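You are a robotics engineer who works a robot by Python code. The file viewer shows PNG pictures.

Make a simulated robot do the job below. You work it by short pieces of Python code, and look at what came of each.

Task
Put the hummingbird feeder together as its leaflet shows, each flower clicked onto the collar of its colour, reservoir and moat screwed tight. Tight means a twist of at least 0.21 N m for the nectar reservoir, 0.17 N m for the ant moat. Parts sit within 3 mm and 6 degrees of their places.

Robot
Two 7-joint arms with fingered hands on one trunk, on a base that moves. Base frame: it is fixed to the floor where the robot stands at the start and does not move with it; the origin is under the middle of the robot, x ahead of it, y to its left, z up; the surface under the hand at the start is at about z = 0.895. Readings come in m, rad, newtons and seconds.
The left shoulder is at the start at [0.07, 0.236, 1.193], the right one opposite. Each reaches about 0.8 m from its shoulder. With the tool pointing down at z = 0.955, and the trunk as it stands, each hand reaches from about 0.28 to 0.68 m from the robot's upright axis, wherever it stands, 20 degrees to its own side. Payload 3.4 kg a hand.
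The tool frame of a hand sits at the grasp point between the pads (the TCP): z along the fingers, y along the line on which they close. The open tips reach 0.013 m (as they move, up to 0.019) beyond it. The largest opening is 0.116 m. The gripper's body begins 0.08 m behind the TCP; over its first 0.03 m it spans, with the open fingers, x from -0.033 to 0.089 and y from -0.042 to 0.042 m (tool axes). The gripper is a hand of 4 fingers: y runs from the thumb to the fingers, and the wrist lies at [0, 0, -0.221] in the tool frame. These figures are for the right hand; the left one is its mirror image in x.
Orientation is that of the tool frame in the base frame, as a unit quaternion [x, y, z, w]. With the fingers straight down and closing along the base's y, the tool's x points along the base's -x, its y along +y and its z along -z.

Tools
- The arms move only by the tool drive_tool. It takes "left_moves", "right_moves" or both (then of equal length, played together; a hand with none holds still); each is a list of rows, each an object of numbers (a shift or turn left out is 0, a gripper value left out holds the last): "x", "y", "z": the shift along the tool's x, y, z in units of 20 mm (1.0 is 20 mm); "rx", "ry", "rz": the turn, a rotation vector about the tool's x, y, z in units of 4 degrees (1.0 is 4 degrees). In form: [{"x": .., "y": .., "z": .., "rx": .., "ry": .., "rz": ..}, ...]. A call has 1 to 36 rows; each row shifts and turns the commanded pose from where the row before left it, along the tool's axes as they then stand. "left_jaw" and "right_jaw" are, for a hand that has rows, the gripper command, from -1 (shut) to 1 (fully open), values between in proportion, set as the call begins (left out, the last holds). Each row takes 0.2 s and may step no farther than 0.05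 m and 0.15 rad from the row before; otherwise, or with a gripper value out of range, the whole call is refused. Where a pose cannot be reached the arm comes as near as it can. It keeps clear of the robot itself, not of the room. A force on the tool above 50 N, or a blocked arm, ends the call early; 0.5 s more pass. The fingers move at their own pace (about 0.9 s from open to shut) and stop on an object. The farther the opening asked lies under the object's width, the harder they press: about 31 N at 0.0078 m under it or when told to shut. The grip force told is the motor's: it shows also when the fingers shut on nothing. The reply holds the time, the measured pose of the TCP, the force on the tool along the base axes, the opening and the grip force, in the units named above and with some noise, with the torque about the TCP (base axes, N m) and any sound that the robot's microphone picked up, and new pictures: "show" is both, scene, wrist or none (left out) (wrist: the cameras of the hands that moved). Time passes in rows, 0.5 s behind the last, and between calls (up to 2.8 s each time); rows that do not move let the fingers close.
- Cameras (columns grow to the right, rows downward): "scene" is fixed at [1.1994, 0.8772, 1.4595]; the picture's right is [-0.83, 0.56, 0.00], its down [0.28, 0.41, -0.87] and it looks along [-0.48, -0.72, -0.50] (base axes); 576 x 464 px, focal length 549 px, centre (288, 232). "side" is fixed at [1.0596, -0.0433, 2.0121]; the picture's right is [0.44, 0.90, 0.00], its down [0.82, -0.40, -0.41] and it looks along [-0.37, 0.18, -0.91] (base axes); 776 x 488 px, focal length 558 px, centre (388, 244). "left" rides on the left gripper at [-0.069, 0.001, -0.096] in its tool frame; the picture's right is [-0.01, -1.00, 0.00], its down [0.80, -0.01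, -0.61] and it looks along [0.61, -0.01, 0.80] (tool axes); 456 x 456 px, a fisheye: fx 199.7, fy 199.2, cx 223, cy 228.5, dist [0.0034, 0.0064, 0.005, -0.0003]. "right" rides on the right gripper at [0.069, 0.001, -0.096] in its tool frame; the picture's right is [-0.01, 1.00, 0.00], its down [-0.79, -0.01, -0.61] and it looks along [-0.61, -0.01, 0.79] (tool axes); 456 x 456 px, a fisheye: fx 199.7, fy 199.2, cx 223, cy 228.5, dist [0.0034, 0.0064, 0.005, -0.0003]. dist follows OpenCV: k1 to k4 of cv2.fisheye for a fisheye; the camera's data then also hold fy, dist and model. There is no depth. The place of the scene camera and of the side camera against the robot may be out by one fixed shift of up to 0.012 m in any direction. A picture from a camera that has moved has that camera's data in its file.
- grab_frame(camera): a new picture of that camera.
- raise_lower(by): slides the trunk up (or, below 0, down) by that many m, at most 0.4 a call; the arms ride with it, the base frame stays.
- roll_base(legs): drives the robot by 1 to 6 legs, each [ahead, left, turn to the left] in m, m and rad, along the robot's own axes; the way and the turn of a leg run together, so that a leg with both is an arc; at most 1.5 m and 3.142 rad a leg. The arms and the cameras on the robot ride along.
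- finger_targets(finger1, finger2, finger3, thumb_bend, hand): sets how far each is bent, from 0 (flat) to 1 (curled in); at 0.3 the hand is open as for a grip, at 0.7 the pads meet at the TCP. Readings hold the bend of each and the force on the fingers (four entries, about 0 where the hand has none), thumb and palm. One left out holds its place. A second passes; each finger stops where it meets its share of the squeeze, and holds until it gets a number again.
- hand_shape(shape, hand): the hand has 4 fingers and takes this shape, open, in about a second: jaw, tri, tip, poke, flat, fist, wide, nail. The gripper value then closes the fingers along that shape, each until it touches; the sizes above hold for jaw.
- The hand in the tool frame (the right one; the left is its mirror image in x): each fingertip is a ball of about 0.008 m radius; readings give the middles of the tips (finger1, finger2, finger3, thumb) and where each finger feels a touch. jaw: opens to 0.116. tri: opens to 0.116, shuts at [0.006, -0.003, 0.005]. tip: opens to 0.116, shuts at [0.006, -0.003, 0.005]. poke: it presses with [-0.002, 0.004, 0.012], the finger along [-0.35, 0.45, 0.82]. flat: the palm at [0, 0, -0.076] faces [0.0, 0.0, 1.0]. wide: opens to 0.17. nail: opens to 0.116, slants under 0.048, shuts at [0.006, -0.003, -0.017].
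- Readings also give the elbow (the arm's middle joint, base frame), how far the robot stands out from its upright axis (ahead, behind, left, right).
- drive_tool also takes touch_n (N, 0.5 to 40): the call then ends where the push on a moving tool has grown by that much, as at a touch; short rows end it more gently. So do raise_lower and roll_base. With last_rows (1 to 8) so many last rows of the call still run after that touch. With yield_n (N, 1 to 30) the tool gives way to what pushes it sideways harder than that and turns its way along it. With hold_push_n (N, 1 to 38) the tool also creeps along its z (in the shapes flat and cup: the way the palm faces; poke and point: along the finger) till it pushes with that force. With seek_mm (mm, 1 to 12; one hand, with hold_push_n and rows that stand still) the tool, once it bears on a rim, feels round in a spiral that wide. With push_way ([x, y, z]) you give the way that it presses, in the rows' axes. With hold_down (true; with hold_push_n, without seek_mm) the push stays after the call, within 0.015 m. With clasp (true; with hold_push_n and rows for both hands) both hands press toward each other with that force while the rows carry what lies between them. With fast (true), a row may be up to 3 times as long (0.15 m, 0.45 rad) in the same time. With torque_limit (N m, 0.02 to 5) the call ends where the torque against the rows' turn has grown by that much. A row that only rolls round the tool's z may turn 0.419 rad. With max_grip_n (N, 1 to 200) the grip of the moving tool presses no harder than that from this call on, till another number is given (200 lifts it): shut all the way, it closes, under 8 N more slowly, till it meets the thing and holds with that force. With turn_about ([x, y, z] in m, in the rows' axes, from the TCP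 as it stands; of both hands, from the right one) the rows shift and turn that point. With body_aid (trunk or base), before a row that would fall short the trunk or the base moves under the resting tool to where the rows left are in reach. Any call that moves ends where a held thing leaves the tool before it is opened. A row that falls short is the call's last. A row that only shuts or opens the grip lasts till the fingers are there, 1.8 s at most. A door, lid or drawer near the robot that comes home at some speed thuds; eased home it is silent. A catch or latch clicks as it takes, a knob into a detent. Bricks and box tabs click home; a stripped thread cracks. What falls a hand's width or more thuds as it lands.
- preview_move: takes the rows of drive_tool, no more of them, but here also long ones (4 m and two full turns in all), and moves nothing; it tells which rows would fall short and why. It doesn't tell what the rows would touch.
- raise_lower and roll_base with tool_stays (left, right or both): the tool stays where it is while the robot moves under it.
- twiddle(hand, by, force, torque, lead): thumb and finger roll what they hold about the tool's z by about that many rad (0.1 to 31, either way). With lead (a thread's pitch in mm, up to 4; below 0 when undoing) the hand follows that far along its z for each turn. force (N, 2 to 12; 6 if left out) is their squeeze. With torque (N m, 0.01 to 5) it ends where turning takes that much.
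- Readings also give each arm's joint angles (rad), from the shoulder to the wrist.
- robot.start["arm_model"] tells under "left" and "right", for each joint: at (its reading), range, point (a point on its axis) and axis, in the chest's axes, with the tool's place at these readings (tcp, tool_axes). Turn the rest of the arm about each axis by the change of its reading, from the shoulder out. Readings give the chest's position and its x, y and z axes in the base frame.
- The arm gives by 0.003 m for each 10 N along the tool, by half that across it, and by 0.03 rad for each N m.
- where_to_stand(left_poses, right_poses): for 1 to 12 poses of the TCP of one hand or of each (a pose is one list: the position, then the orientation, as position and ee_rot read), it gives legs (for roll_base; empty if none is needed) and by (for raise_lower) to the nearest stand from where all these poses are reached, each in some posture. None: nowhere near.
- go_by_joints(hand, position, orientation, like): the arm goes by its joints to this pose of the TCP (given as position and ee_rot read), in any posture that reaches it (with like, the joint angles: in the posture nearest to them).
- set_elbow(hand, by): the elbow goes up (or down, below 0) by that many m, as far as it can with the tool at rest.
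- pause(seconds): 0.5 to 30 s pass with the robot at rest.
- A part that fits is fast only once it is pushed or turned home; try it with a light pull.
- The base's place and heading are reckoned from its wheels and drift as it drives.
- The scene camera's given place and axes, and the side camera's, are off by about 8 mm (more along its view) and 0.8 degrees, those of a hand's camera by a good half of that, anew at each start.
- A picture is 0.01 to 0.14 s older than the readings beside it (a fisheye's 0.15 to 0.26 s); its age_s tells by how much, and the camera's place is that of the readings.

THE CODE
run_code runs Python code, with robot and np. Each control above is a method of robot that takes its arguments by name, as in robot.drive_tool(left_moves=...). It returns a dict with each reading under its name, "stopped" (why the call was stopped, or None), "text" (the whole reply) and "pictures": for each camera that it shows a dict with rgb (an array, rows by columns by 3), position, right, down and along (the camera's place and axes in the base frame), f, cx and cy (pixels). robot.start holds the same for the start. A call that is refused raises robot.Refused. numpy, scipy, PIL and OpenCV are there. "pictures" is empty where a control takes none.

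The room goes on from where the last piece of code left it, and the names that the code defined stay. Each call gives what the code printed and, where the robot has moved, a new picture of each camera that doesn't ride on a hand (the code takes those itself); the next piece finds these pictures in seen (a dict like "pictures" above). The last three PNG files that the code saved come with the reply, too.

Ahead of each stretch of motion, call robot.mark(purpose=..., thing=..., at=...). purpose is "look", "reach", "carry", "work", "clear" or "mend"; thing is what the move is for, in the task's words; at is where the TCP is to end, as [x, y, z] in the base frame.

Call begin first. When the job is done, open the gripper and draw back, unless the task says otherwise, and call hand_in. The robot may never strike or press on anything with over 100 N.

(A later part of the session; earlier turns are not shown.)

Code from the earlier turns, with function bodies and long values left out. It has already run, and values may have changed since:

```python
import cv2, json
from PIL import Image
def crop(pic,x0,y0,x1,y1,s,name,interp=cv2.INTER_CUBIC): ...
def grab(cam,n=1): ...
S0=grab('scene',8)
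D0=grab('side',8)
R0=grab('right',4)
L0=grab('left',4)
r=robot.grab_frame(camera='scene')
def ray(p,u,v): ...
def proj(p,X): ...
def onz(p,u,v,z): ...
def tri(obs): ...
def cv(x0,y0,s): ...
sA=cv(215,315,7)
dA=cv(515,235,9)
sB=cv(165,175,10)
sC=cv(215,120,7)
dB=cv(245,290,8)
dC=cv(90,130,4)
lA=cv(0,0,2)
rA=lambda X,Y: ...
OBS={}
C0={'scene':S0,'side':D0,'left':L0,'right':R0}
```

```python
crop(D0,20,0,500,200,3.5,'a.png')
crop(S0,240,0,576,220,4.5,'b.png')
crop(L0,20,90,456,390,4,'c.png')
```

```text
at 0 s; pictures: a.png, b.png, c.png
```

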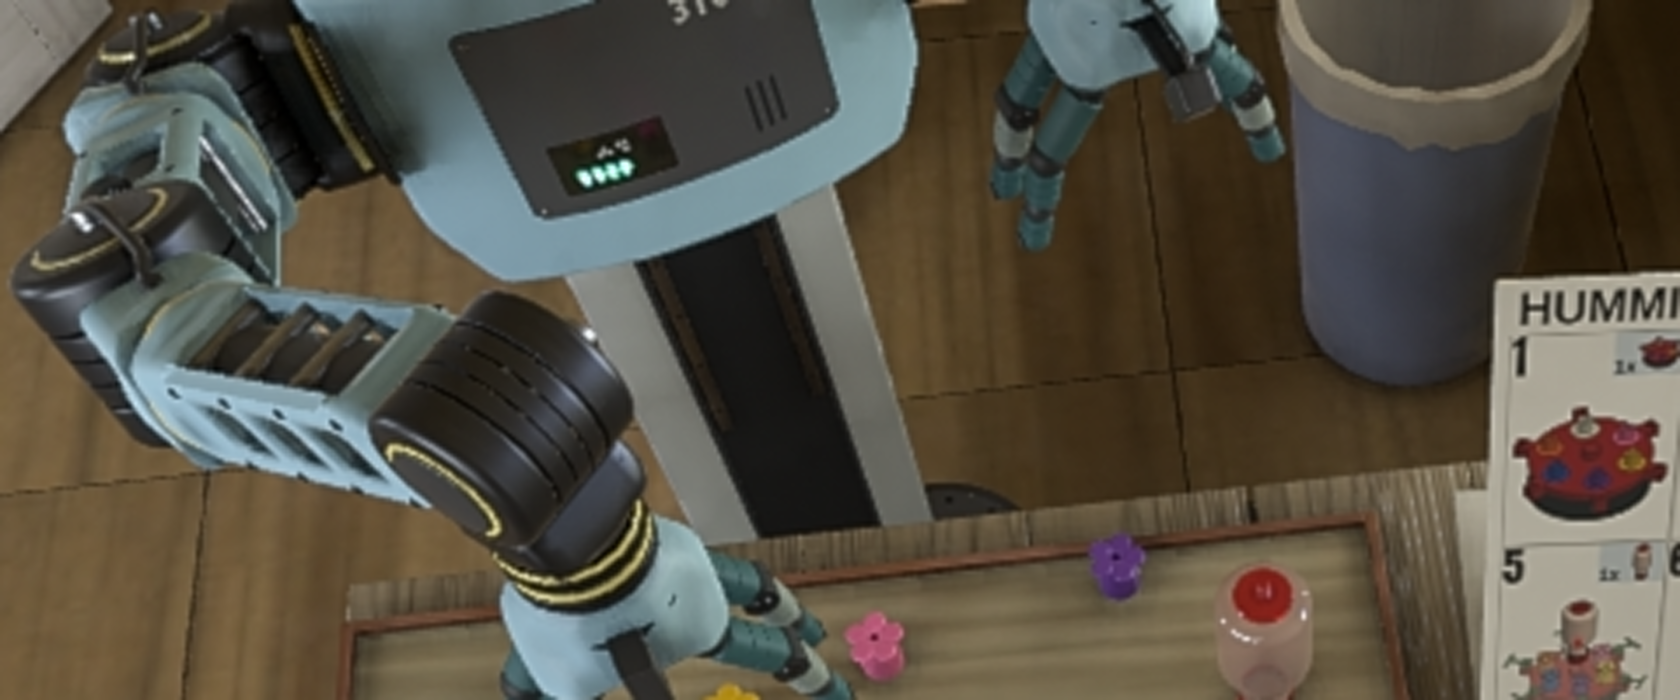

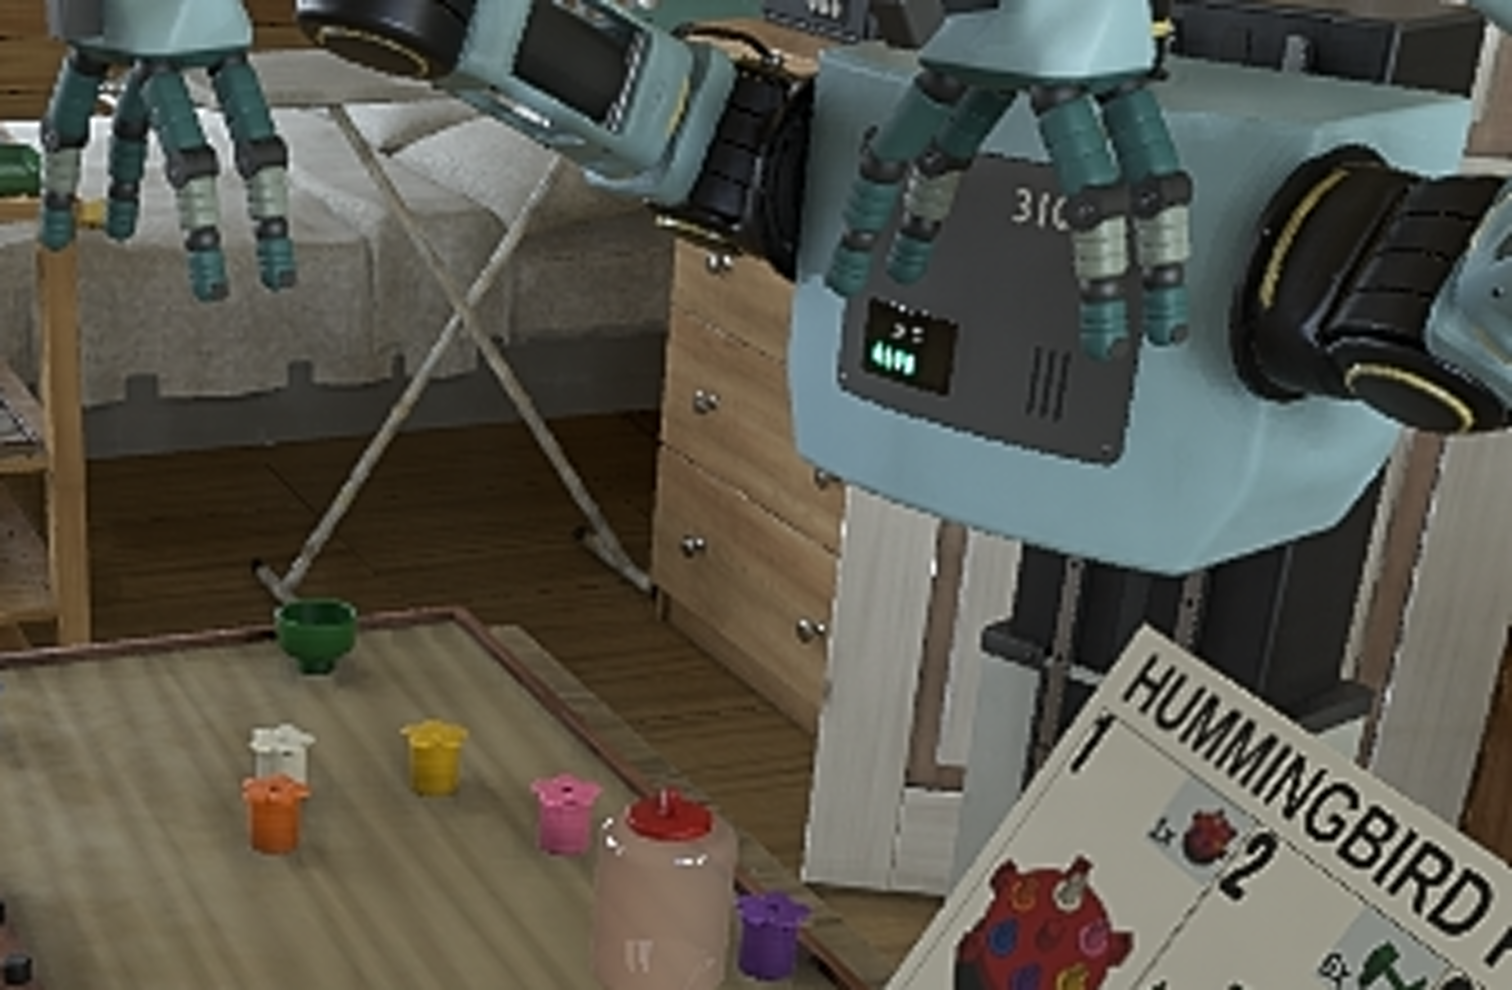

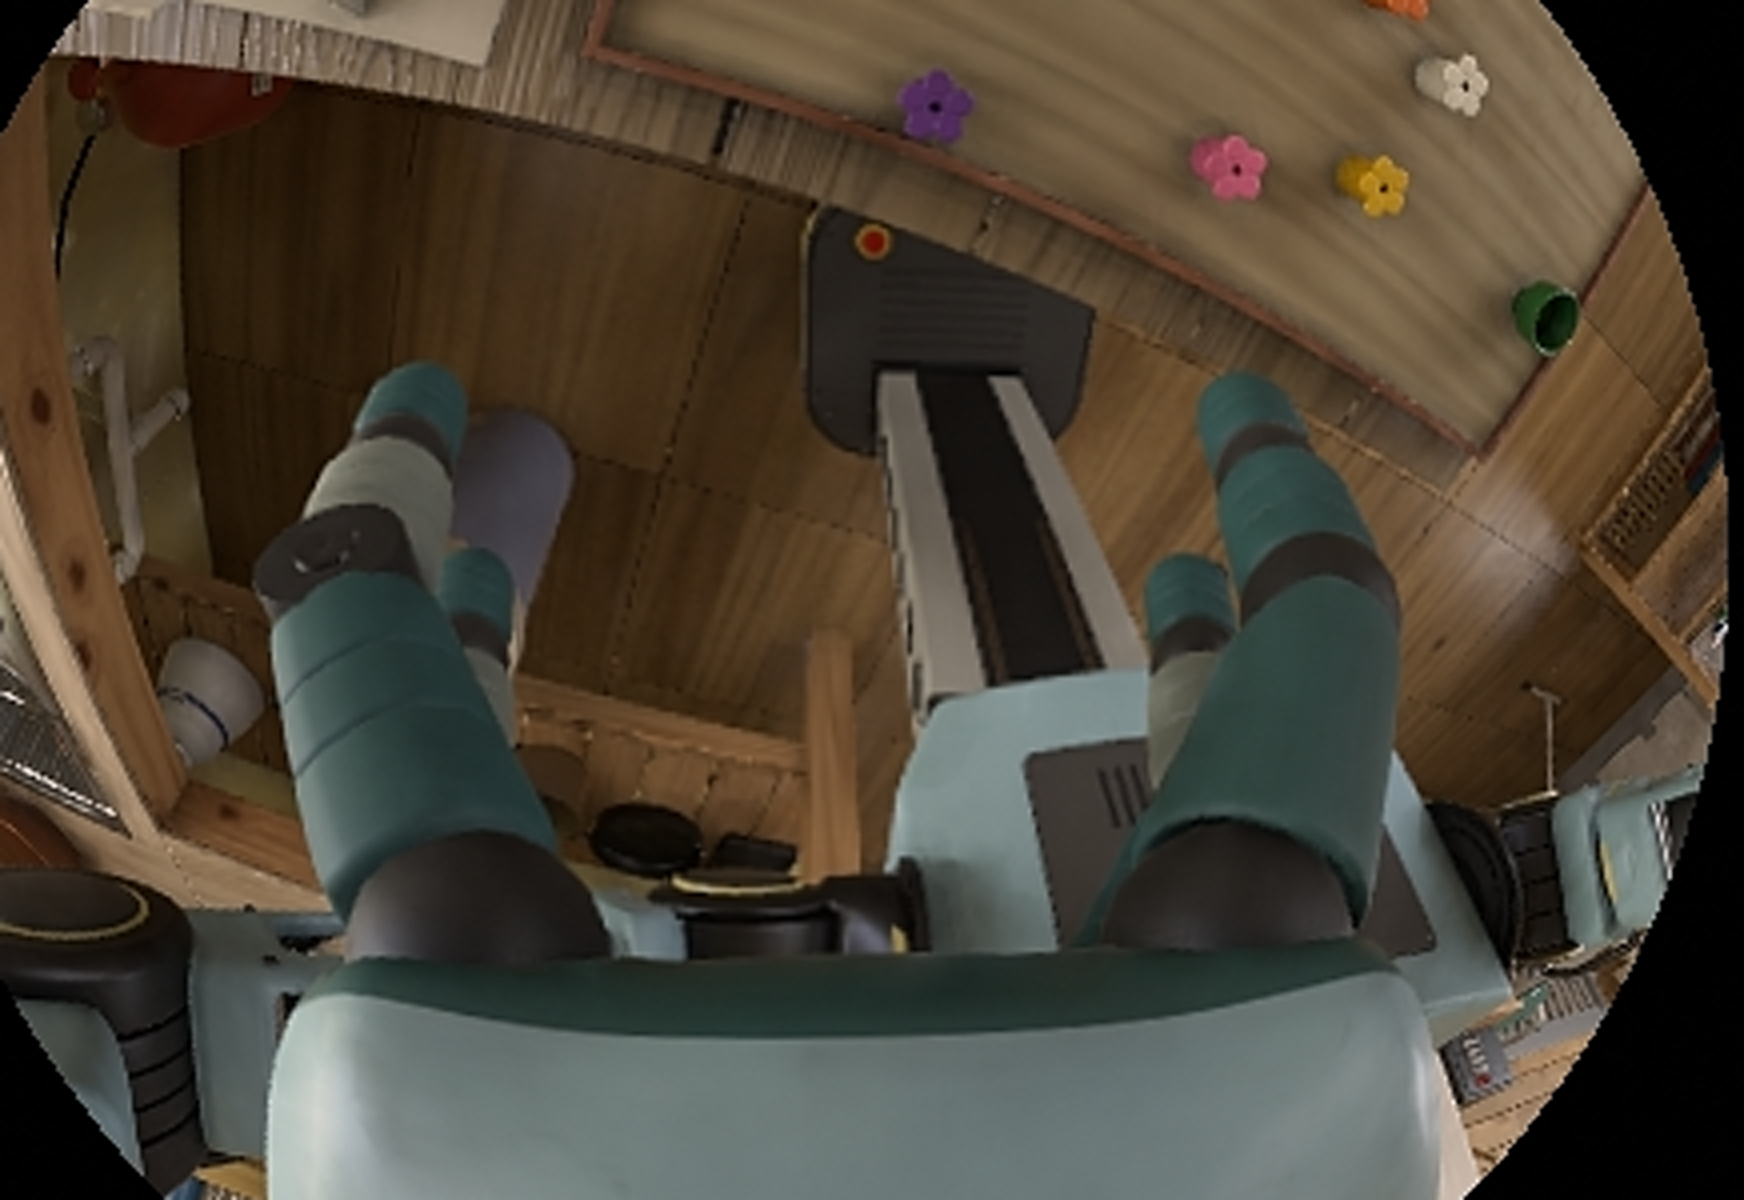

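```python
from scipy.spatial.transform import Rotation as Rot
TH=np.arctan2(-0.1001,0.2948)
U=np.array([np.cos(TH),np.sin(TH),0]); V=np.array([-np.sin(TH),np.cos(TH),0])
def uv(X): return np.array([X@U,X@V,X[2]])
def xy(u,v,z=0): return U*u+V*v+np.array([0,0,z])
print(np.degrees(TH))
X0={n:tri([(C0[c],*p) for c,p in o.items() if c in('scene','side')])[0] for n,o in OBS.items()}
for n,X in X0.items(): print(n,uv(X))
dD=cv(20,0,3.5); lD=cv(20,90,4); sD=cv(240,0,4.5)
print('bin bottom',uv(onz(D0,*dD(1410,385),0)),uv(onz(D0,*dD(1303,300),0)),uv(onz(D0,*dD(1510,310),0)))
print('bin L',uv(onz(L0,*lD(515,408),0)),uv(onz(L0,*lD(574,465),0)))
print('floor wall',uv(onz(L0,*lD(185,150),0)),uv(onz(L0,*lD(210,570),0)),uv(onz(L0,*lD(830,635),0)),uv(onz(L0,*lD(520,680),0)))
for z in (0.2,0.25,0.3):
  print('base',z,[onz(L0,*lD(*p),z) for p in [(830,208),(805,300),(1093,315),(870,455),(878,370),(1022,373)]])
print('table far',uv(onz(D0,600,375,0.895)),uv(onz(D0,101,438,0.895)),'near',uv(onz(D0,400,138,0.895)))
print('cab',uv(onz(D0,326,449,0.1)),uv(onz(D0,326,449,0.)),uv(onz(D0,272,424,0.6)))
print('chest',tri([(D0,*dD(545,212)),(S0,*sD(843,378))]),tri([(D0,*dD(833,108)),(S0,*sD(1108,450))]),tri([(D0,*dD(900,140)),(S0,*sD(1180,573))]))
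def qdown(yaw):  # yaw 0: tool y along +y
    return (Rot.from_euler('z',yaw)*Rot.from_quat([0,1,0,0]))
def pose(X,yaw=0): return list(map(float,X))+list(map(float,qdown(yaw).as_quat()))
for names in [['neck'],['s_yellow','s_purple','s_pink'],['s_yellow','s_purple','s_pink','perch5'],['s_yellow','s_purple','s_pink','perch0','perch5']]:
  for h in ['left','right']:
    try:
        r=robot.where_to_stand(**{h+'_poses':[pose(X0[n]+[0,0,0.01],0) for n in names]})
        print(names,h,r['text'])
    except Exception as e: print(names,h,e)
```

```text
-18.75503364670368
c_orange [0.6665 0.67   0.961 ]
c_white [0.6364 0.7167 0.962 ]
c_pink [0.6622 0.7665 0.9624]
c_yellow [0.7174 0.7697 0.9623]
c_purple [0.7475 0.7225 0.9608]
c_blue [0.7216 0.6728 0.9605]
s_orange [0.65   0.6379 0.9448]
s_white [0.5999 0.7145 0.9457]
s_pink [0.6425 0.7967 0.9468]
s_yellow [0.7338 0.8016 0.9457]
s_purple [0.7831 0.7246 0.944 ]
s_blue [0.7412 0.643  0.9437]
neck [0.6918 0.72   0.9581]
perch0 [0.766  0.0895 0.9304]
perch1 [0.7661 0.1516 0.9305]
perch2 [0.7661 0.214  0.9315]
perch3 [0.7659 0.2761 0.9323]
perch4 [0.7659 0.3384 0.9328]
perch5 [0.766  0.4009 0.9334]
plug0 [0.676  0.0895 0.926 ]
plug1 [0.676  0.1515 0.9266]
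plug2 [0.6753 0.2135 0.9262]
plug3 [0.6755 0.2756 0.9271]
plug4 [0.6752 0.3378 0.9273]
plug5 [0.6753 0.3998 0.9283]
f_blue [ 0.6374 -0.1162  0.9318]
f_white [0.4856 0.0057 0.9344]
f_orange [0.5084 0.0705 0.9338]
f_yellow [0.4033 0.0249 0.9371]
f_pink [0.3628 0.1166 0.9372]
f_purple [0.3223 0.2736 0.9379]
moat [ 0.4127 -0.1674  0.9394]
stud [0.4241 0.3588 1.0465]
bin bottom [-0.5038  0.6445  0.    ] [-0.6546  0.5274  0.    ] [-0.6053  0.7904  0.    ]
bin L [-0.4683  0.6577  0.    ] [-0.5604  0.5193  0.    ]
floor wall [-0.0882  1.4557  0.    ] [-1.1882  1.4823  0.    ] [-0.8213 -0.1159  0.    ] [-1.2383  0.5652  0.    ]
base 0.2 [array([0.1805, 0.1766, 0.2   ]), array([0.0396, 0.2111, 0.2   ]), array([ 0.0352, -0.23  ,  0.2   ]), array([-0.2261,  0.1043,  0.2   ]), array([-0.0734,  0.0987,  0.2   ]), array([-0.0703, -0.1289,  0.2   ])]
base 0.25 [array([0.1915, 0.1777, 0.25  ]), array([0.0569, 0.2107, 0.25  ]), array([ 0.0526, -0.2109,  0.25  ]), array([-0.197 ,  0.1086,  0.25  ]), array([-0.0512,  0.1032,  0.25  ]), array([-0.0481, -0.1143,  0.25  ])]
base 0.3 [array([0.2026, 0.1788, 0.3   ]), array([0.0741, 0.2103, 0.3   ]), array([ 0.0701, -0.1918,  0.3   ]), array([-0.168 ,  0.1129,  0.3   ]), array([-0.0289,  0.1078,  0.3   ]), array([-0.026 , -0.0997,  0.3   ])]
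table far [0.8566 0.7441 0.895 ] [ 0.854  -0.2291  0.895 ] near [0.2487 0.4251 0.895 ]
cab [0.8624 0.1176 0.1   ] [0.8543 0.108  0.    ] [0.8297 0.0398 0.6   ]
chest (array([ 0.1225, -0.0849,  1.098 ]), [0.006085365444799333, 0.006085365444799425]) (array([0.1238, 0.0986, 1.1015]), [0.00606609776246387, 0.006066097762463815]) (array([0.1045, 0.1389, 1.0425]), [0.0037132366015248273, 0.0037132366015249704])
['neck'] left legs: [[0.225, 0.3, 0.0], [0.0, 0.0, -0.524]]
by: 0.0
['neck'] right legs: [[0.3, 0.6, 0.0], [0.0, 0.0, 0.262]]
by: 0.0
['s_yellow', 's_purple', 's_pink'] left legs: [[0.3, 0.6, 0.0], [0.0, 0.0, -1.047]]
by: 0.0
['s_yellow', 's_purple', 's_pink'] right legs: [[0.3, 0.525, 0.0], [0.0, 0.0, 1.047]]
by: 0.0
['s_yellow', 's_purple', 's_pink', 'perch5'] left legs: [[0.225, 0.3, 0.0], [0.0, 0.0, -1.047]]
by: 0.0
['s_yellow', 's_purple', 's_pink', 'perch5'] right legs: [[0.3, 0.525, 0.0], [0.0, 0.0, 1.047]]
by: 0.0
['s_yellow', 's_purple', 's_pink', 'perch0', 'perch5'] left legs: [[1.2, -0.075, 0.0], [0.0, 0.0, 0.524]]
by: 0.0
['s_yellow', 's_purple', 's_pink', 'perch0', 'perch5'] right legs: None
by: None
at 0 s; pictures: scene, side
```

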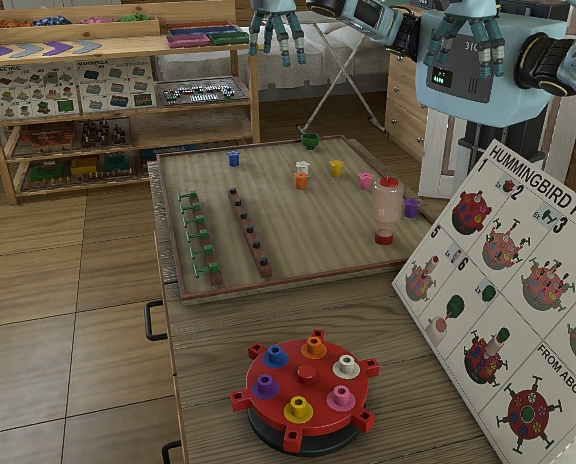

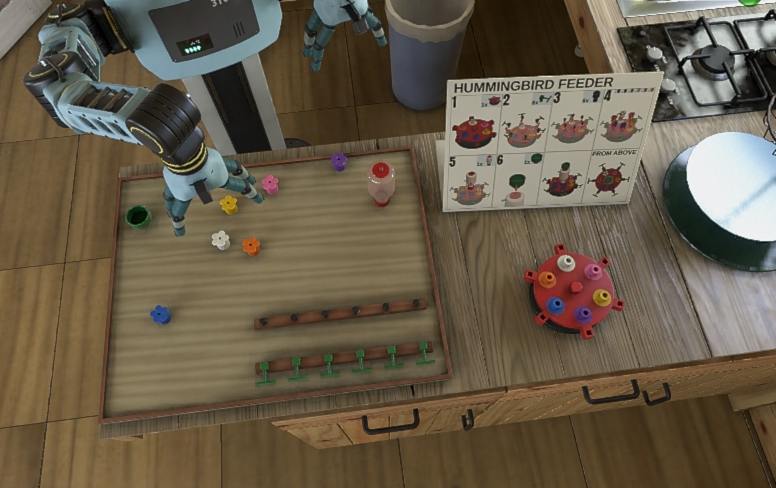

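```python
def stand(lp=None,rp=None):
    kw={}
    if lp: kw['left_poses']=lp
    if rp: kw['right_poses']=rp
    r=robot.where_to_stand(**kw)
    if r['legs'] is None: return None
    p=np.zeros(3);h=0
    for a,l,t in r['legs']:
        p+=np.array([a*np.cos(h)-l*np.sin(h),a*np.sin(h)+l*np.cos(h),0]);h+=t
    return uv(p)[:2],round(float(np.degrees(h-TH))),r['by']
import time
for v0 in (0.2,0.35):
  for u in (0.70,0.76,0.80,0.84):
    t=time.time()
    print(v0,u,stand([pose(xy(u,v0+0.236,0.96),TH)],[pose(xy(u,v0-0.236,0.96),TH)]),round(time.time()-t,1))
```

```text
0.2 0.7 None 0.7
0.2 0.76 (array([1.1617, 0.0776]), 4, 0.0) 0.6
0.2 0.8 (array([1.1617, 0.0776]), 4, 0.0) 0.5
0.2 0.84 (array([1.1617, 0.0776]), 19, 0.0) 0.5
0.35 0.7 (array([0.1166, 0.3564]), 4, 0.0) 0.6
0.35 0.76 (array([1.1604, 0.3148]), 4, 0.0) 0.6
0.35 0.8 (array([1.1604, 0.3148]), 4, 0.0) 0.6
0.35 0.84 (array([1.1604, 0.3148]), 19, 0.0) 0.4
at 0 s; pictures: scene, side
```

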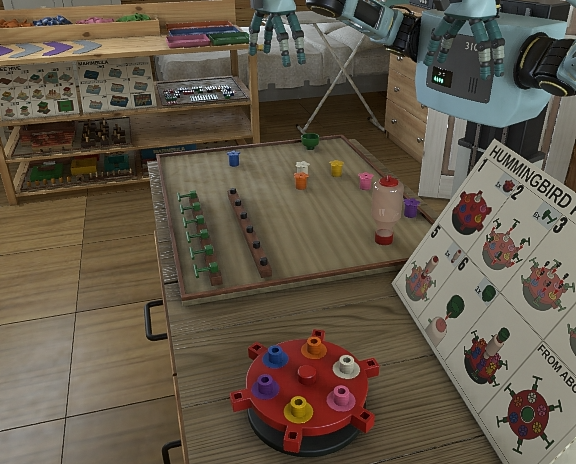

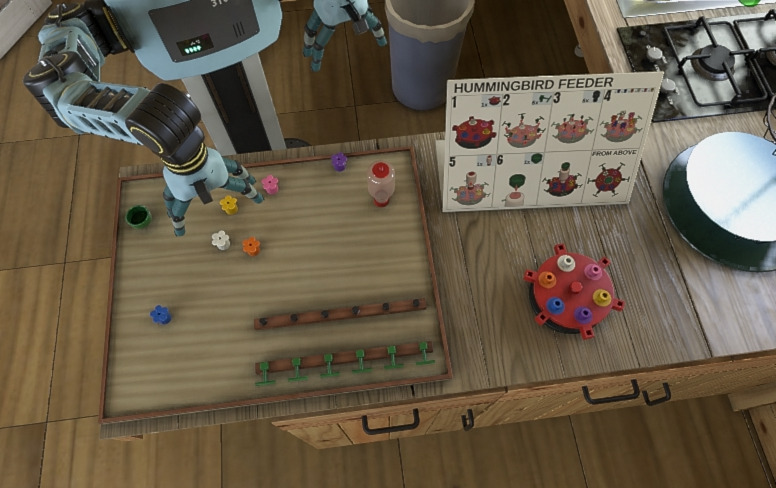

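```python
from scipy.optimize import least_squares
AM=robot.start['arm_model']
def fk(h,q,full=False):
    m=AM[h]; R=np.eye(3); t=np.zeros(3); pts=[]
    for i in range(7):
        a=np.array(m['axis'][i]);a/=np.linalg.norm(a);p=np.array(m['point'][i])
        pts.append(R@p+t)
        Ri=Rot.from_rotvec(a*(q[i]-m['at'][i])).as_matrix()
        t=t+R@(p-Ri@p); R=R@Ri
    T=R@np.array(m['tcp'])+t; Rt=R@np.array(m['tool_axes']).T
    return (T,Rt,np.array(pts)) if full else (T,Rt)
def ik(h,p,R,q0,w=0.002):
    lo,hi=np.array(AM[h]['range']).T
    def f(q):
        T,Rt=fk(h,q); return np.r_[T-p,0.3*Rot.from_matrix(R.T@Rt).as_rotvec(),w*(q-q0)]
    s=least_squares(f,np.clip(q0,lo+1e-3,hi-1e-3),bounds=(lo,hi))
    return s.x,np.linalg.norm(s.fun[:6])
def chest_pose(u,v,phi,z):
    return xy(u,v,z),Rot.from_euler('z',TH+np.radians(phi)).as_matrix()
def test(st,X,yaw,q0,h='left'):
    c,Rc=st
    return ik(h,Rc.T@(X-c),Rc.T@qdown(TH+np.radians(yaw)).as_matrix(),q0)
st=chest_pose(0.125,0.335,-50,1.29)
q0=np.array([1.7,0.6,-1.5,1.0,-1.4,1.6,0.])
for n in ['perch0','perch5','plug0','s_purple','s_yellow','s_pink','s_white','s_orange','s_blue','f_white','f_pink','f_yellow','f_blue']:
    for yaw in (0,):
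        q,e=test(st,X0[n]+[0,0,0.008],yaw,q0); 
        el=st[1]@fk('left',q,True)[2][3]+st[0]
        print(n,yaw,np.round(q,2),round(e,4),uv(el))
```

```text
perch0 0 [ 1.36  0.57 -1.66  0.75 -1.54  1.31 -0.51] 0.0 [0.597  0.331  1.2378]
perch5 0 [ 1.4   1.61 -1.81  1.63 -1.59  1.17 -0.68] 0.0 [0.568  0.6001 1.2813]
plug0 0 [ 1.38  0.74 -1.71  1.29 -1.63  1.28 -0.12] 0.0 [0.6123 0.3737 1.2456]
s_purple 0 [ 1.64  1.95 -2.04  0.99 -1.36  1.22 -1.69] 0.0 [0.5013 0.663  1.272 ]
s_yellow 0 [ 1.72  2.1  -2.02  0.9  -1.43  1.27 -1.9 ] 0.0001 [0.4668 0.6816 1.2606]
s_pink 0 [ 1.57  2.46 -1.93  1.39 -1.5   1.21 -1.78] 0.0001 [0.3698 0.7094 1.2808]
s_white 0 [ 1.28  2.57 -1.96  1.85 -1.46  0.98 -1.49] 0.0001 [0.3447 0.7056 1.3415]
s_orange 0 [ 1.39  2.4  -1.91  1.91 -1.59  1.09 -1.21] 0.0001 [0.3881 0.7064 1.3143]
s_blue 0 [ 1.49  2.11 -1.91  1.51 -1.5   1.17 -1.32] 0.0 [0.4628 0.6853 1.29  ]
f_white 0 [ 1.39  0.39 -1.73  1.46 -1.71  1.33  0.4 ] 0.0 [0.5742 0.2871 1.2404]
f_pink 0 [ 1.32  0.5  -1.76  2.08 -1.92  1.42  0.93] 0.0 [0.5863 0.3161 1.2225]
f_yellow 0 [ 1.38  0.33 -1.74  1.66 -1.77  1.36  0.67] 0.0 [0.5642 0.2744 1.2357]
f_blue 0 [ 1.36 -0.11 -1.67  0.2  -1.54  1.27 -0.38] 0.0457 [0.473  0.1973 1.2325]
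at 0 s; pictures: none, as the robot has not moved
```

```python
LAST={}
LOG=[]
def rep(r,h='left',full=False):
    global LAST
    if 'left_position' in r: LAST=r; LOG.append({k:v for k,v in r.items() if k!='pictures'})
    p=np.array(r[h+'_position']); R=Rot.from_quat(r[h+'_ee_rot']).as_matrix()
    yaw=np.degrees(np.arctan2(-R[1,0],-R[0,0])-TH); tilt=np.degrees(np.arccos(min(1,-R[2,2])))
    print(f"t={r['time']} stop={r['stopped']} uv={uv(p)} yaw={yaw:.1f} tilt={tilt:.1f} F={r[h+'_contact_force']} T={r[h+'_wrist_torque']} w={r[h+'_grip_width']} gf={r[h+'_gripper_force']} ff={r[h+'_finger forces']}")
    print('   q',r[h+'_joint angles'],'elbow',uv(np.array(r[h+'_elbow'])),'chest',uv(np.array(r['chest position'])))
    known=set(robot.start.keys())
    ex={k:v for k,v in r.items() if k not in known}
    if ex: print('   ',ex)
    if full: print(r['text'])
goal=xy(0.13,0.3125); th=TH+np.radians(-45)
robot.mark(purpose='reach',thing='perch',at=list(map(float,X0['perch5'])))
r=robot.raise_lower(by=0.10); rep(r)
x,y,h0=r['robot x, y, heading']
d=Rot.from_euler('z',-h0).apply(goal-[x,y,0])[:2]; t=th-h0
Vm=np.array([[np.sin(t)/t,-(1-np.cos(t))/t],[(1-np.cos(t))/t,np.sin(t)/t]])
w=np.linalg.solve(Vm,d); print(d,w,t)
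r=robot.roll_base(legs=[[float(w[0]),float(w[1]),float(t)]]); rep(r,full=True)
L1=grab('left',3); R1=grab('right',3)
Image.fromarray(cv2.resize(np.hstack([L1['rgb'],R1['rgb']]),None,fx=2,fy=2,interpolation=cv2.INTER_CUBIC)).save('c.png')
```

```text
t=1.8 stop=None uv=[0.2766 0.3067 1.3332] yaw=18.9 tilt=0.2 F=[0.3, 0.2, -0.1] T=[-0.01, 0.02, -0.02] w=0.1159 gf=0.1 ff=[0.0, 0.1, 0.0, 0.0, 0.0, 0.0]
   q [2.21, 0.904, -1.452, 1.874, -0.958, 2.009, -0.433] elbow [0.0719 0.4824 1.413 ] chest [0.0047 0.002  1.2933]
[0.2224 0.2513] [0.0593 0.3485] -1.1117352518547465
t=5.0 stop=None uv=[0.5251 0.1697 1.3325] yaw=-47.7 tilt=0.2 F=[1.1, 0.3, -0.3] T=[0.0, 0.01, 0.02] w=0.1159 gf=0.1 ff=[0.0, 0.0, 0.1, 0.0, 0.1, 0.1]
   q [2.211, 0.902, -1.45, 1.874, -0.956, 2.009, -0.431] elbow [0.6042 0.4264 1.4145] chest [0.14   0.3012 1.295 ]
time: 5.0
left_position: [0.5518, -0.0081, 1.3325]
left_ee_rot: [0.548, 0.836, 0.0, -0.002]
left_contact_force: [1.1, 0.3, -0.3]
left_wrist_torque: [0.0, 0.01, 0.02]
left_grip_width: 0.1159
left_gripper_force: 0.1
left_shape: jaw
left_bend: [0.3, 0.3, 0.3, 0.3]
left_finger forces: [0.0, 0.0, 0.1, 0.0, 0.1, 0.1]
left_fingertips: [[-0.0192, 0.0661, 0.0048], [0.0188, 0.0658, 0.005], [0.0189, -0.066, 0.0056], [-0.0186, -0.0662, 0.0046]]
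left_joint angles: [2.211, 0.902, -1.45, 1.874, -0.956, 2.009, -0.431]
left_elbow: [0.7092, 0.2095, 1.4145]
right_position: [0.3387, -0.3184, 1.3239]
right_ee_rot: [0.55, 0.835, 0.0, -0.002]
right_contact_force: [0.2, -0.1, 0.3]
right_wrist_torque: [0.01, 0.01, 0.0]
right_grip_width: 0.1158
right_gripper_force: 0.1
right_shape: jaw
right_bend: [0.3, 0.3, 0.3, 0.3]
right_finger forces: [0.0, 0.1, 0.0, 0.0, 0.1, 0.0]
right_fingertips: [[0.0195, 0.0664, 0.0054], [-0.0193, 0.0656, 0.0042], [-0.0186, -0.0658, 0.005], [0.0196, -0.0652, 0.0051]]
right_joint angles: [2.009, 0.169, -1.461, 0.723, -1.405, 2.011, 2.185]
right_elbow: [0.1172, -0.1485, 1.4137]
trunk travel left (down, up): [-0.801, 0.139]
robot x, y, heading: [0.2266, 0.2414, -1.16]
stands out: [0.611, 0.263, 0.502, 0.319]
chest position: [0.2294, 0.2402, 1.295]
chest axes: [[0.3957, -0.9184, -0.0034], [0.9184, 0.3957, -0.0017], [0.0029, -0.0025, 1.0]]
at 5 s; pictures: scene, side, c.png
```

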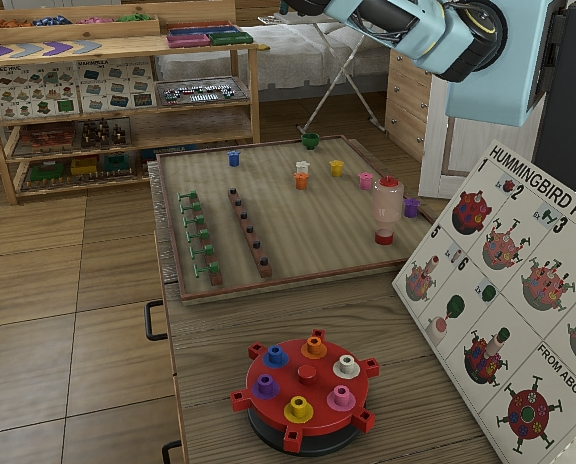

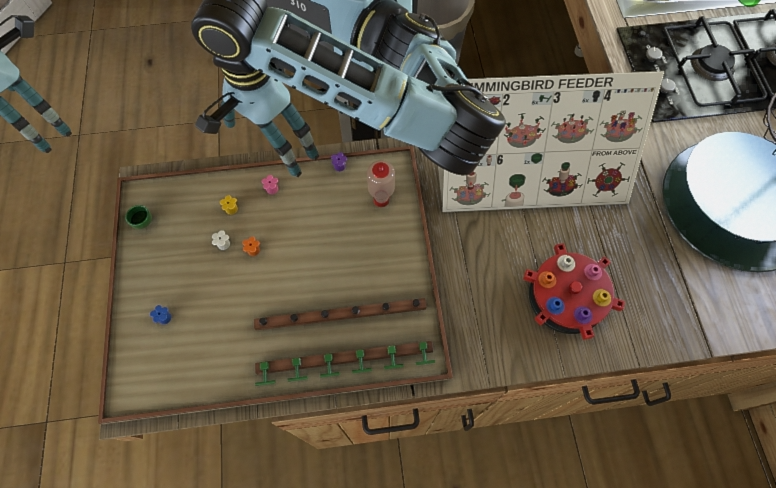

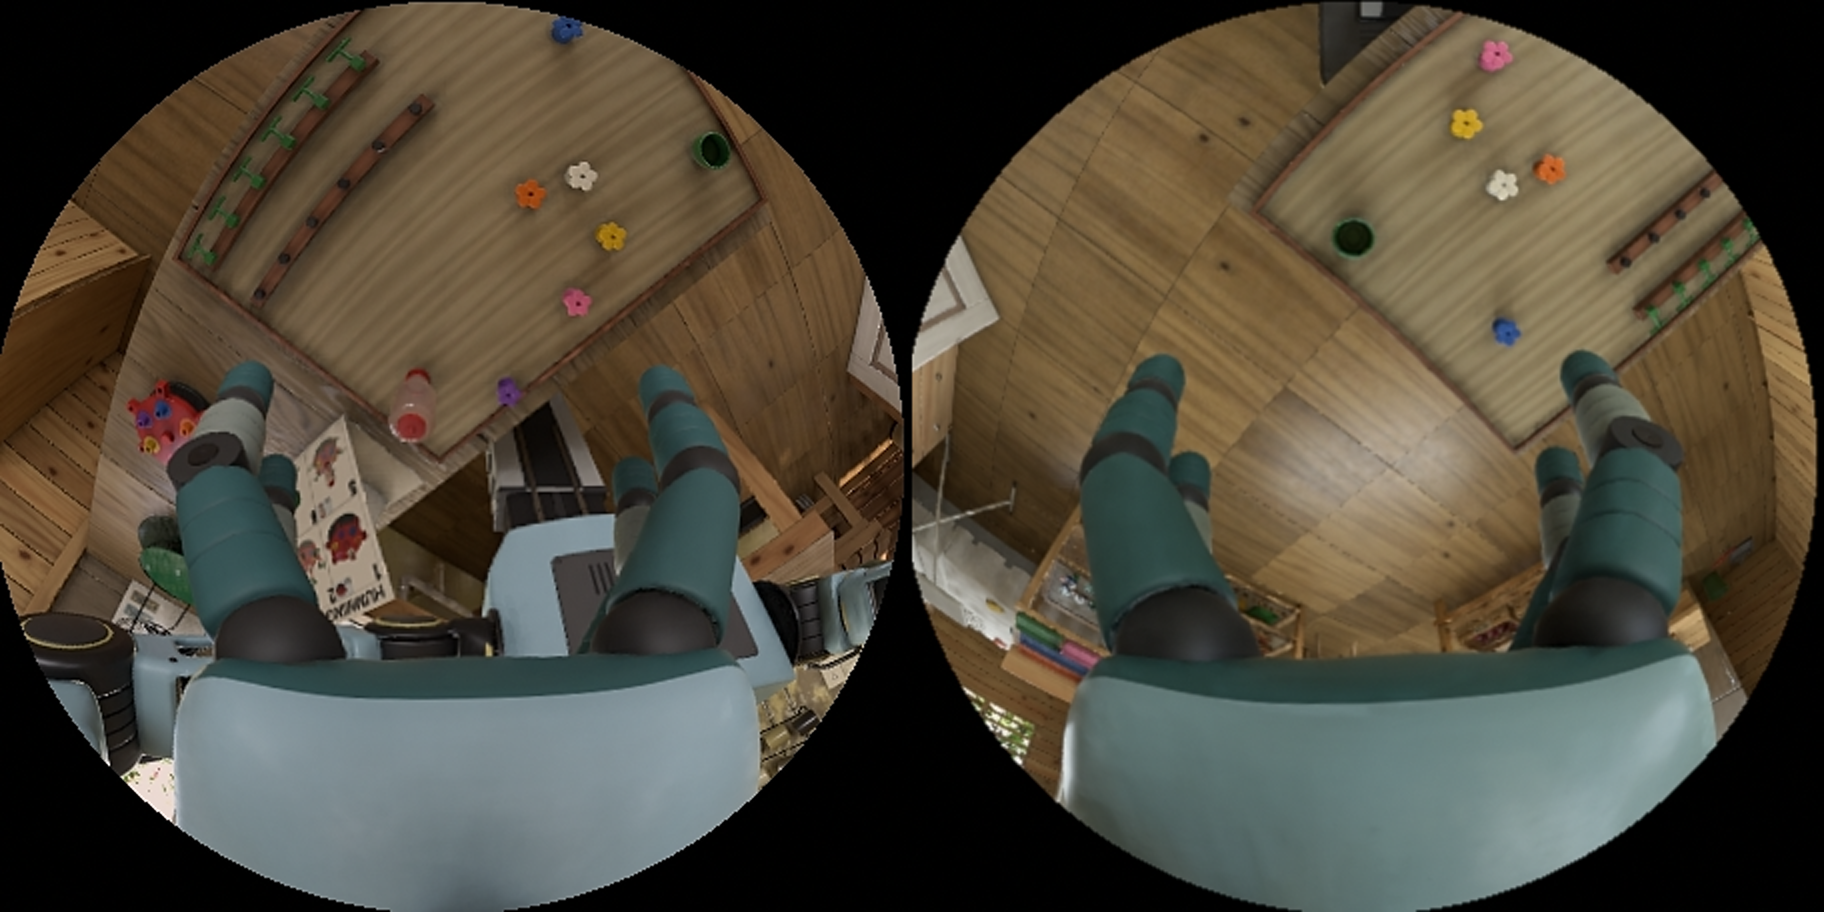

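```python
def cur(h='left',r=None):
    r=r or LAST
    return np.array(r[h+'_position'],float),Rot.from_quat(r[h+'_ee_rot'])
def yaw_of(R):
    M=R.as_matrix(); return np.degrees(np.arctan2(-M[1,0],-M[0,0])-TH)
def Ry(yaw): return qdown(TH+np.radians(yaw))
def rows_from(poses,p0,R0):
    rows=[]
    for p,R in poses:
        d=R0.inv().apply(p-p0)/0.02; w=np.degrees((R0.inv()*R).as_rotvec())/4
        rows.append(dict(x=float(d[0]),y=float(d[1]),z=float(d[2]),rx=float(w[0]),ry=float(w[1]),rz=float(w[2])))
        p0,R0=p,R
    return rows
for n in ['f_white','f_orange','f_pink','f_purple','f_blue','moat','plug0','plug5']:
    print(n,proj(L1,X0[n])*2+.5,proj(R1,X0[n])*2+.5+[912,0])
r=robot.hand_shape(shape='tip',hand='left'); rep(r); print(r['left_fingertips'],r['left_bend'])
L2=grab('left',3)
crop(L2,0,0,456,456,2.5,'c.png')
```

```text
f_white [567.05   183.1449] [1513.8183  179.23  ]
f_orange [515.1429 204.2136] [1561.3809  162.1138]
f_pink [567.5818 311.5059] [1505.1449   47.4198]
f_purple [502.1677 405.2831] [1565.4205  -40.4164]
f_blue [546.8662  31.1118] [1519.408   327.6746]
moat [699.3865 150.0193] [1367.9875  234.3757]
plug0 [396.7993 123.5048] [1635.8324  254.2208]
plug5 [252.169  314.5346] [1756.6058  143.0395]
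t=5.9 stop=None uv=[0.5238 0.1704 1.3325] yaw=-47.7 tilt=0.2 F=[1.0, 0.4, -0.4] T=[-0.01, -0.01, -0.01] w=0.1159 gf=0.0 ff=[0.1, 0.0, 0.1, 0.1, 0.0, 0.0]
   q [2.211, 0.904, -1.45, 1.874, -0.958, 2.011, -0.433] elbow [0.6042 0.4264 1.4145] chest [0.1375 0.3001 1.2939]
[[-0.0192, 0.0661, 0.0048], [0.0188, 0.0658, 0.005], [0.0189, -0.066, 0.0056], [-0.0186, -0.0662, 0.0046]] [0.3, 0.3, 0.3, 0.3]
at 6 s; pictures: scene, side, c.png
```

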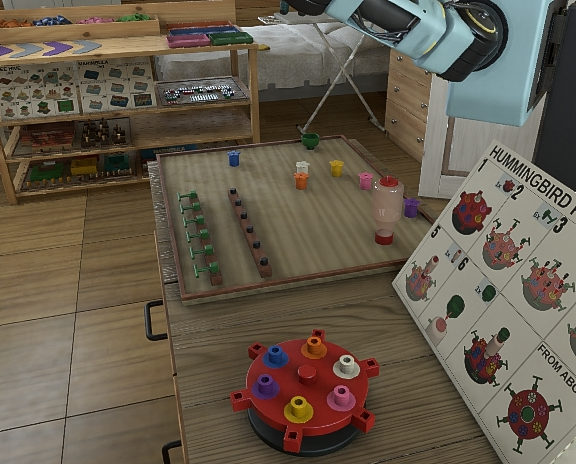

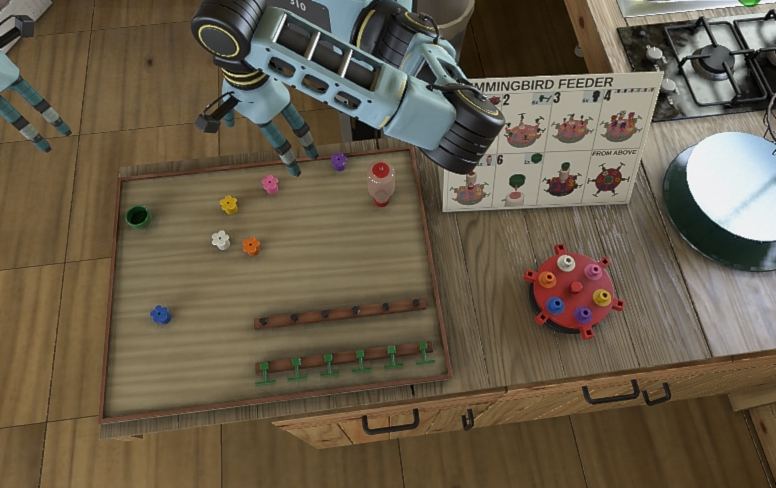

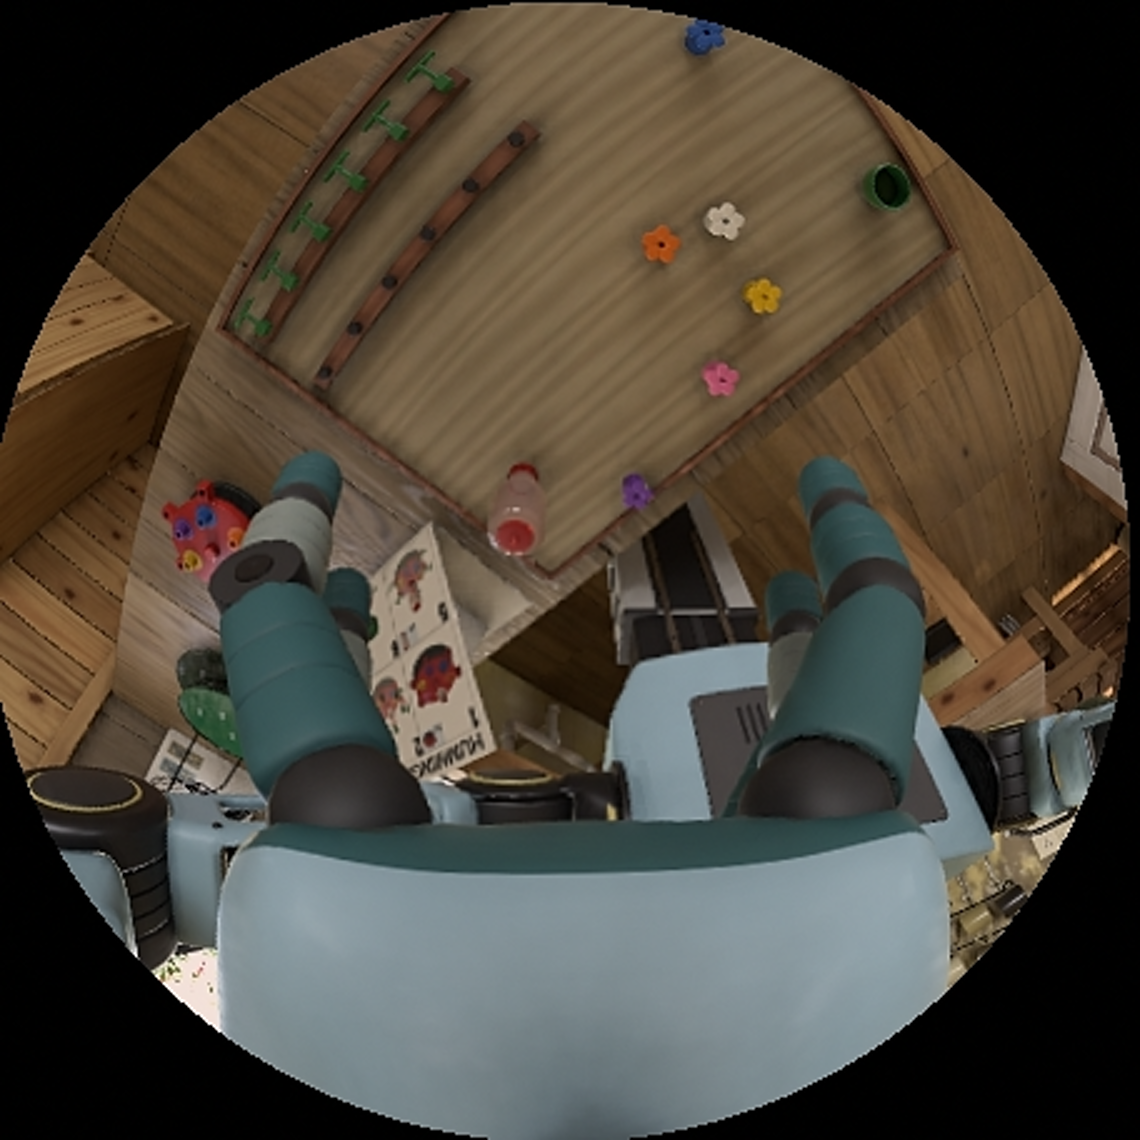

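```python
for i in range(4):
    p=robot.grab_frame(camera='left')['pictures']['left']; print(p['position'],p['along'],p['right'],p['age_s'])
print(cur(), LAST['left_ee_rot'])
def sheet(pic,pts,half=12,s=10,name='a.png',cols=6,marks=None):
    tiles=[]
    im=pic['rgb']
    for k,(n,(u,v)) in enumerate(pts.items()):
        M=np.array([[1/s,0,u-half+.5/s],[0,1/s,v-half+.5/s]])
        t=cv2.warpAffine(im,M,(2*half*s,2*half*s),flags=cv2.INTER_CUBIC|cv2.WARP_INVERSE_MAP)
        c=half*s
        for a,b in [((c-14,c),(c-4,c)),((c+4,c),(c+14,c)),((c,c-14),(c,c-4)),((c,c+4),(c,c+14))]: cv2.line(t,a,b,(0,255,255),1)
        cv2.putText(t,n,(3,14),cv2.FONT_HERSHEY_SIMPLEX,.5,(255,255,255),1)
        tiles.append(t)
    while len(tiles)%cols: tiles.append(np.zeros_like(tiles[0]))
    out=np.vstack([np.hstack(tiles[i:i+cols]) for i in range(0,len(tiles),cols)])
    if name: Image.fromarray(out).save(name)
    return out
def dark(pic,u,v,rad=2.5,it=4):
    g=pic['rgb'].astype(float).sum(2)
    for _ in range(it):
        x0,y0=int(round(u)),int(round(v)); k=int(rad+2)
        ys,xs=np.mgrid[y0-k:y0+k+1,x0-k:x0+k+1]; a=g[ys,xs]; d=np.hypot(xs-u,ys-v)
        ring=np.percentile(a[(d>rad-.7)&(d<rad+.7)],30)
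        w=np.clip(ring-a,0,None)*np.clip(rad+.5-d,0,1)
        if w.sum()<=0: break
        u,v=(w*xs).sum()/w.sum(),(w*ys).sum()/w.sum()
    return (u,v)
l2=cv(0,0,2.5)
VIEWS={'scene':dict(cam='scene',pic=S0,ep=0,obs={}),'side':dict(cam='side',pic=D0,ep=0,obs={}),'L0':dict(cam='left',pic=L0,ep=0,obs={}),'R0':dict(cam='right',pic=R0,ep=0,obs={}),
 'L2':dict(cam='left',pic=L2,ep=1,obs={}),'R1':dict(cam='right',pic=R1,ep=1,obs={})}
for n,o in OBS.items():
    for c,p in o.items(): VIEWS[{'left':'L0','right':'R0'}.get(c,c)]['obs'][n]=p
VIEWS['L2']['obs']={n:l2(*p) for n,p in dict(f_orange=(661,244),f_white=(725,221),f_yellow=(763,297),f_pink=(721,380),f_purple=(636,494),f_blue=(706,32),moat=(889,187),stud=(514,539),plug0=(515,139),plug1=(470,185),plug2=(427,233),plug3=(388,282),plug4=(353,329),plug5=(323,373)).items()}
VIEWS['R1']['obs']={n:rA(*p) for n,p in dict(f_orange=(1551,168),f_white=(1503,185),f_yellow=(1466,123),f_pink=(1497,54),f_blue=(1508,333),moat=(1353,238),plug0=(1626,262),plug1=(1654,237)).items()}
for k,vw in VIEWS.items():
    for n in list(vw['obs']):
        if n.startswith('f_') and k!='scene': vw['obs'][n]=dark(vw['pic'],*vw['obs'][n],rad=2.2)
        if n[:2] in('c_','s_') and k=='side': vw['obs'][n]=dark(vw['pic'],*vw['obs'][n],rad=3.3)
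a=sheet(L2,VIEWS['L2']['obs'],name=None,cols=7); b=sheet(R1,VIEWS['R1']['obs'],name=None,cols=7)
Image.fromarray(np.vstack([a,b])).save('a.png')
```

```text
[ 0.5804 -0.071   1.4291] [-0.2471  0.5558 -0.7937] [-0.9144 -0.4048  0.0013] 0.216
[ 0.5804 -0.071   1.4291] [-0.2471  0.5558 -0.7937] [-0.9144 -0.4048  0.0013] 0.216
[ 0.5804 -0.071   1.4291] [-0.2471  0.5558 -0.7937] [-0.9144 -0.4048  0.0013] 0.216
[ 0.5804 -0.071   1.4291] [-0.2471  0.5558 -0.7937] [-0.9144 -0.4048  0.0013] 0.216
(array([ 0.5508, -0.0071,  1.3325]), Rotation.from_matrix(array([[-0.3989,  0.917 , -0.0028],
                            [ 0.917 ,  0.3989, -0.0006],
                            [ 0.0006, -0.0028, -1.    ]]))) [0.548, 0.836, -0.001, -0.001]
at 6 s; pictures: a.png
```

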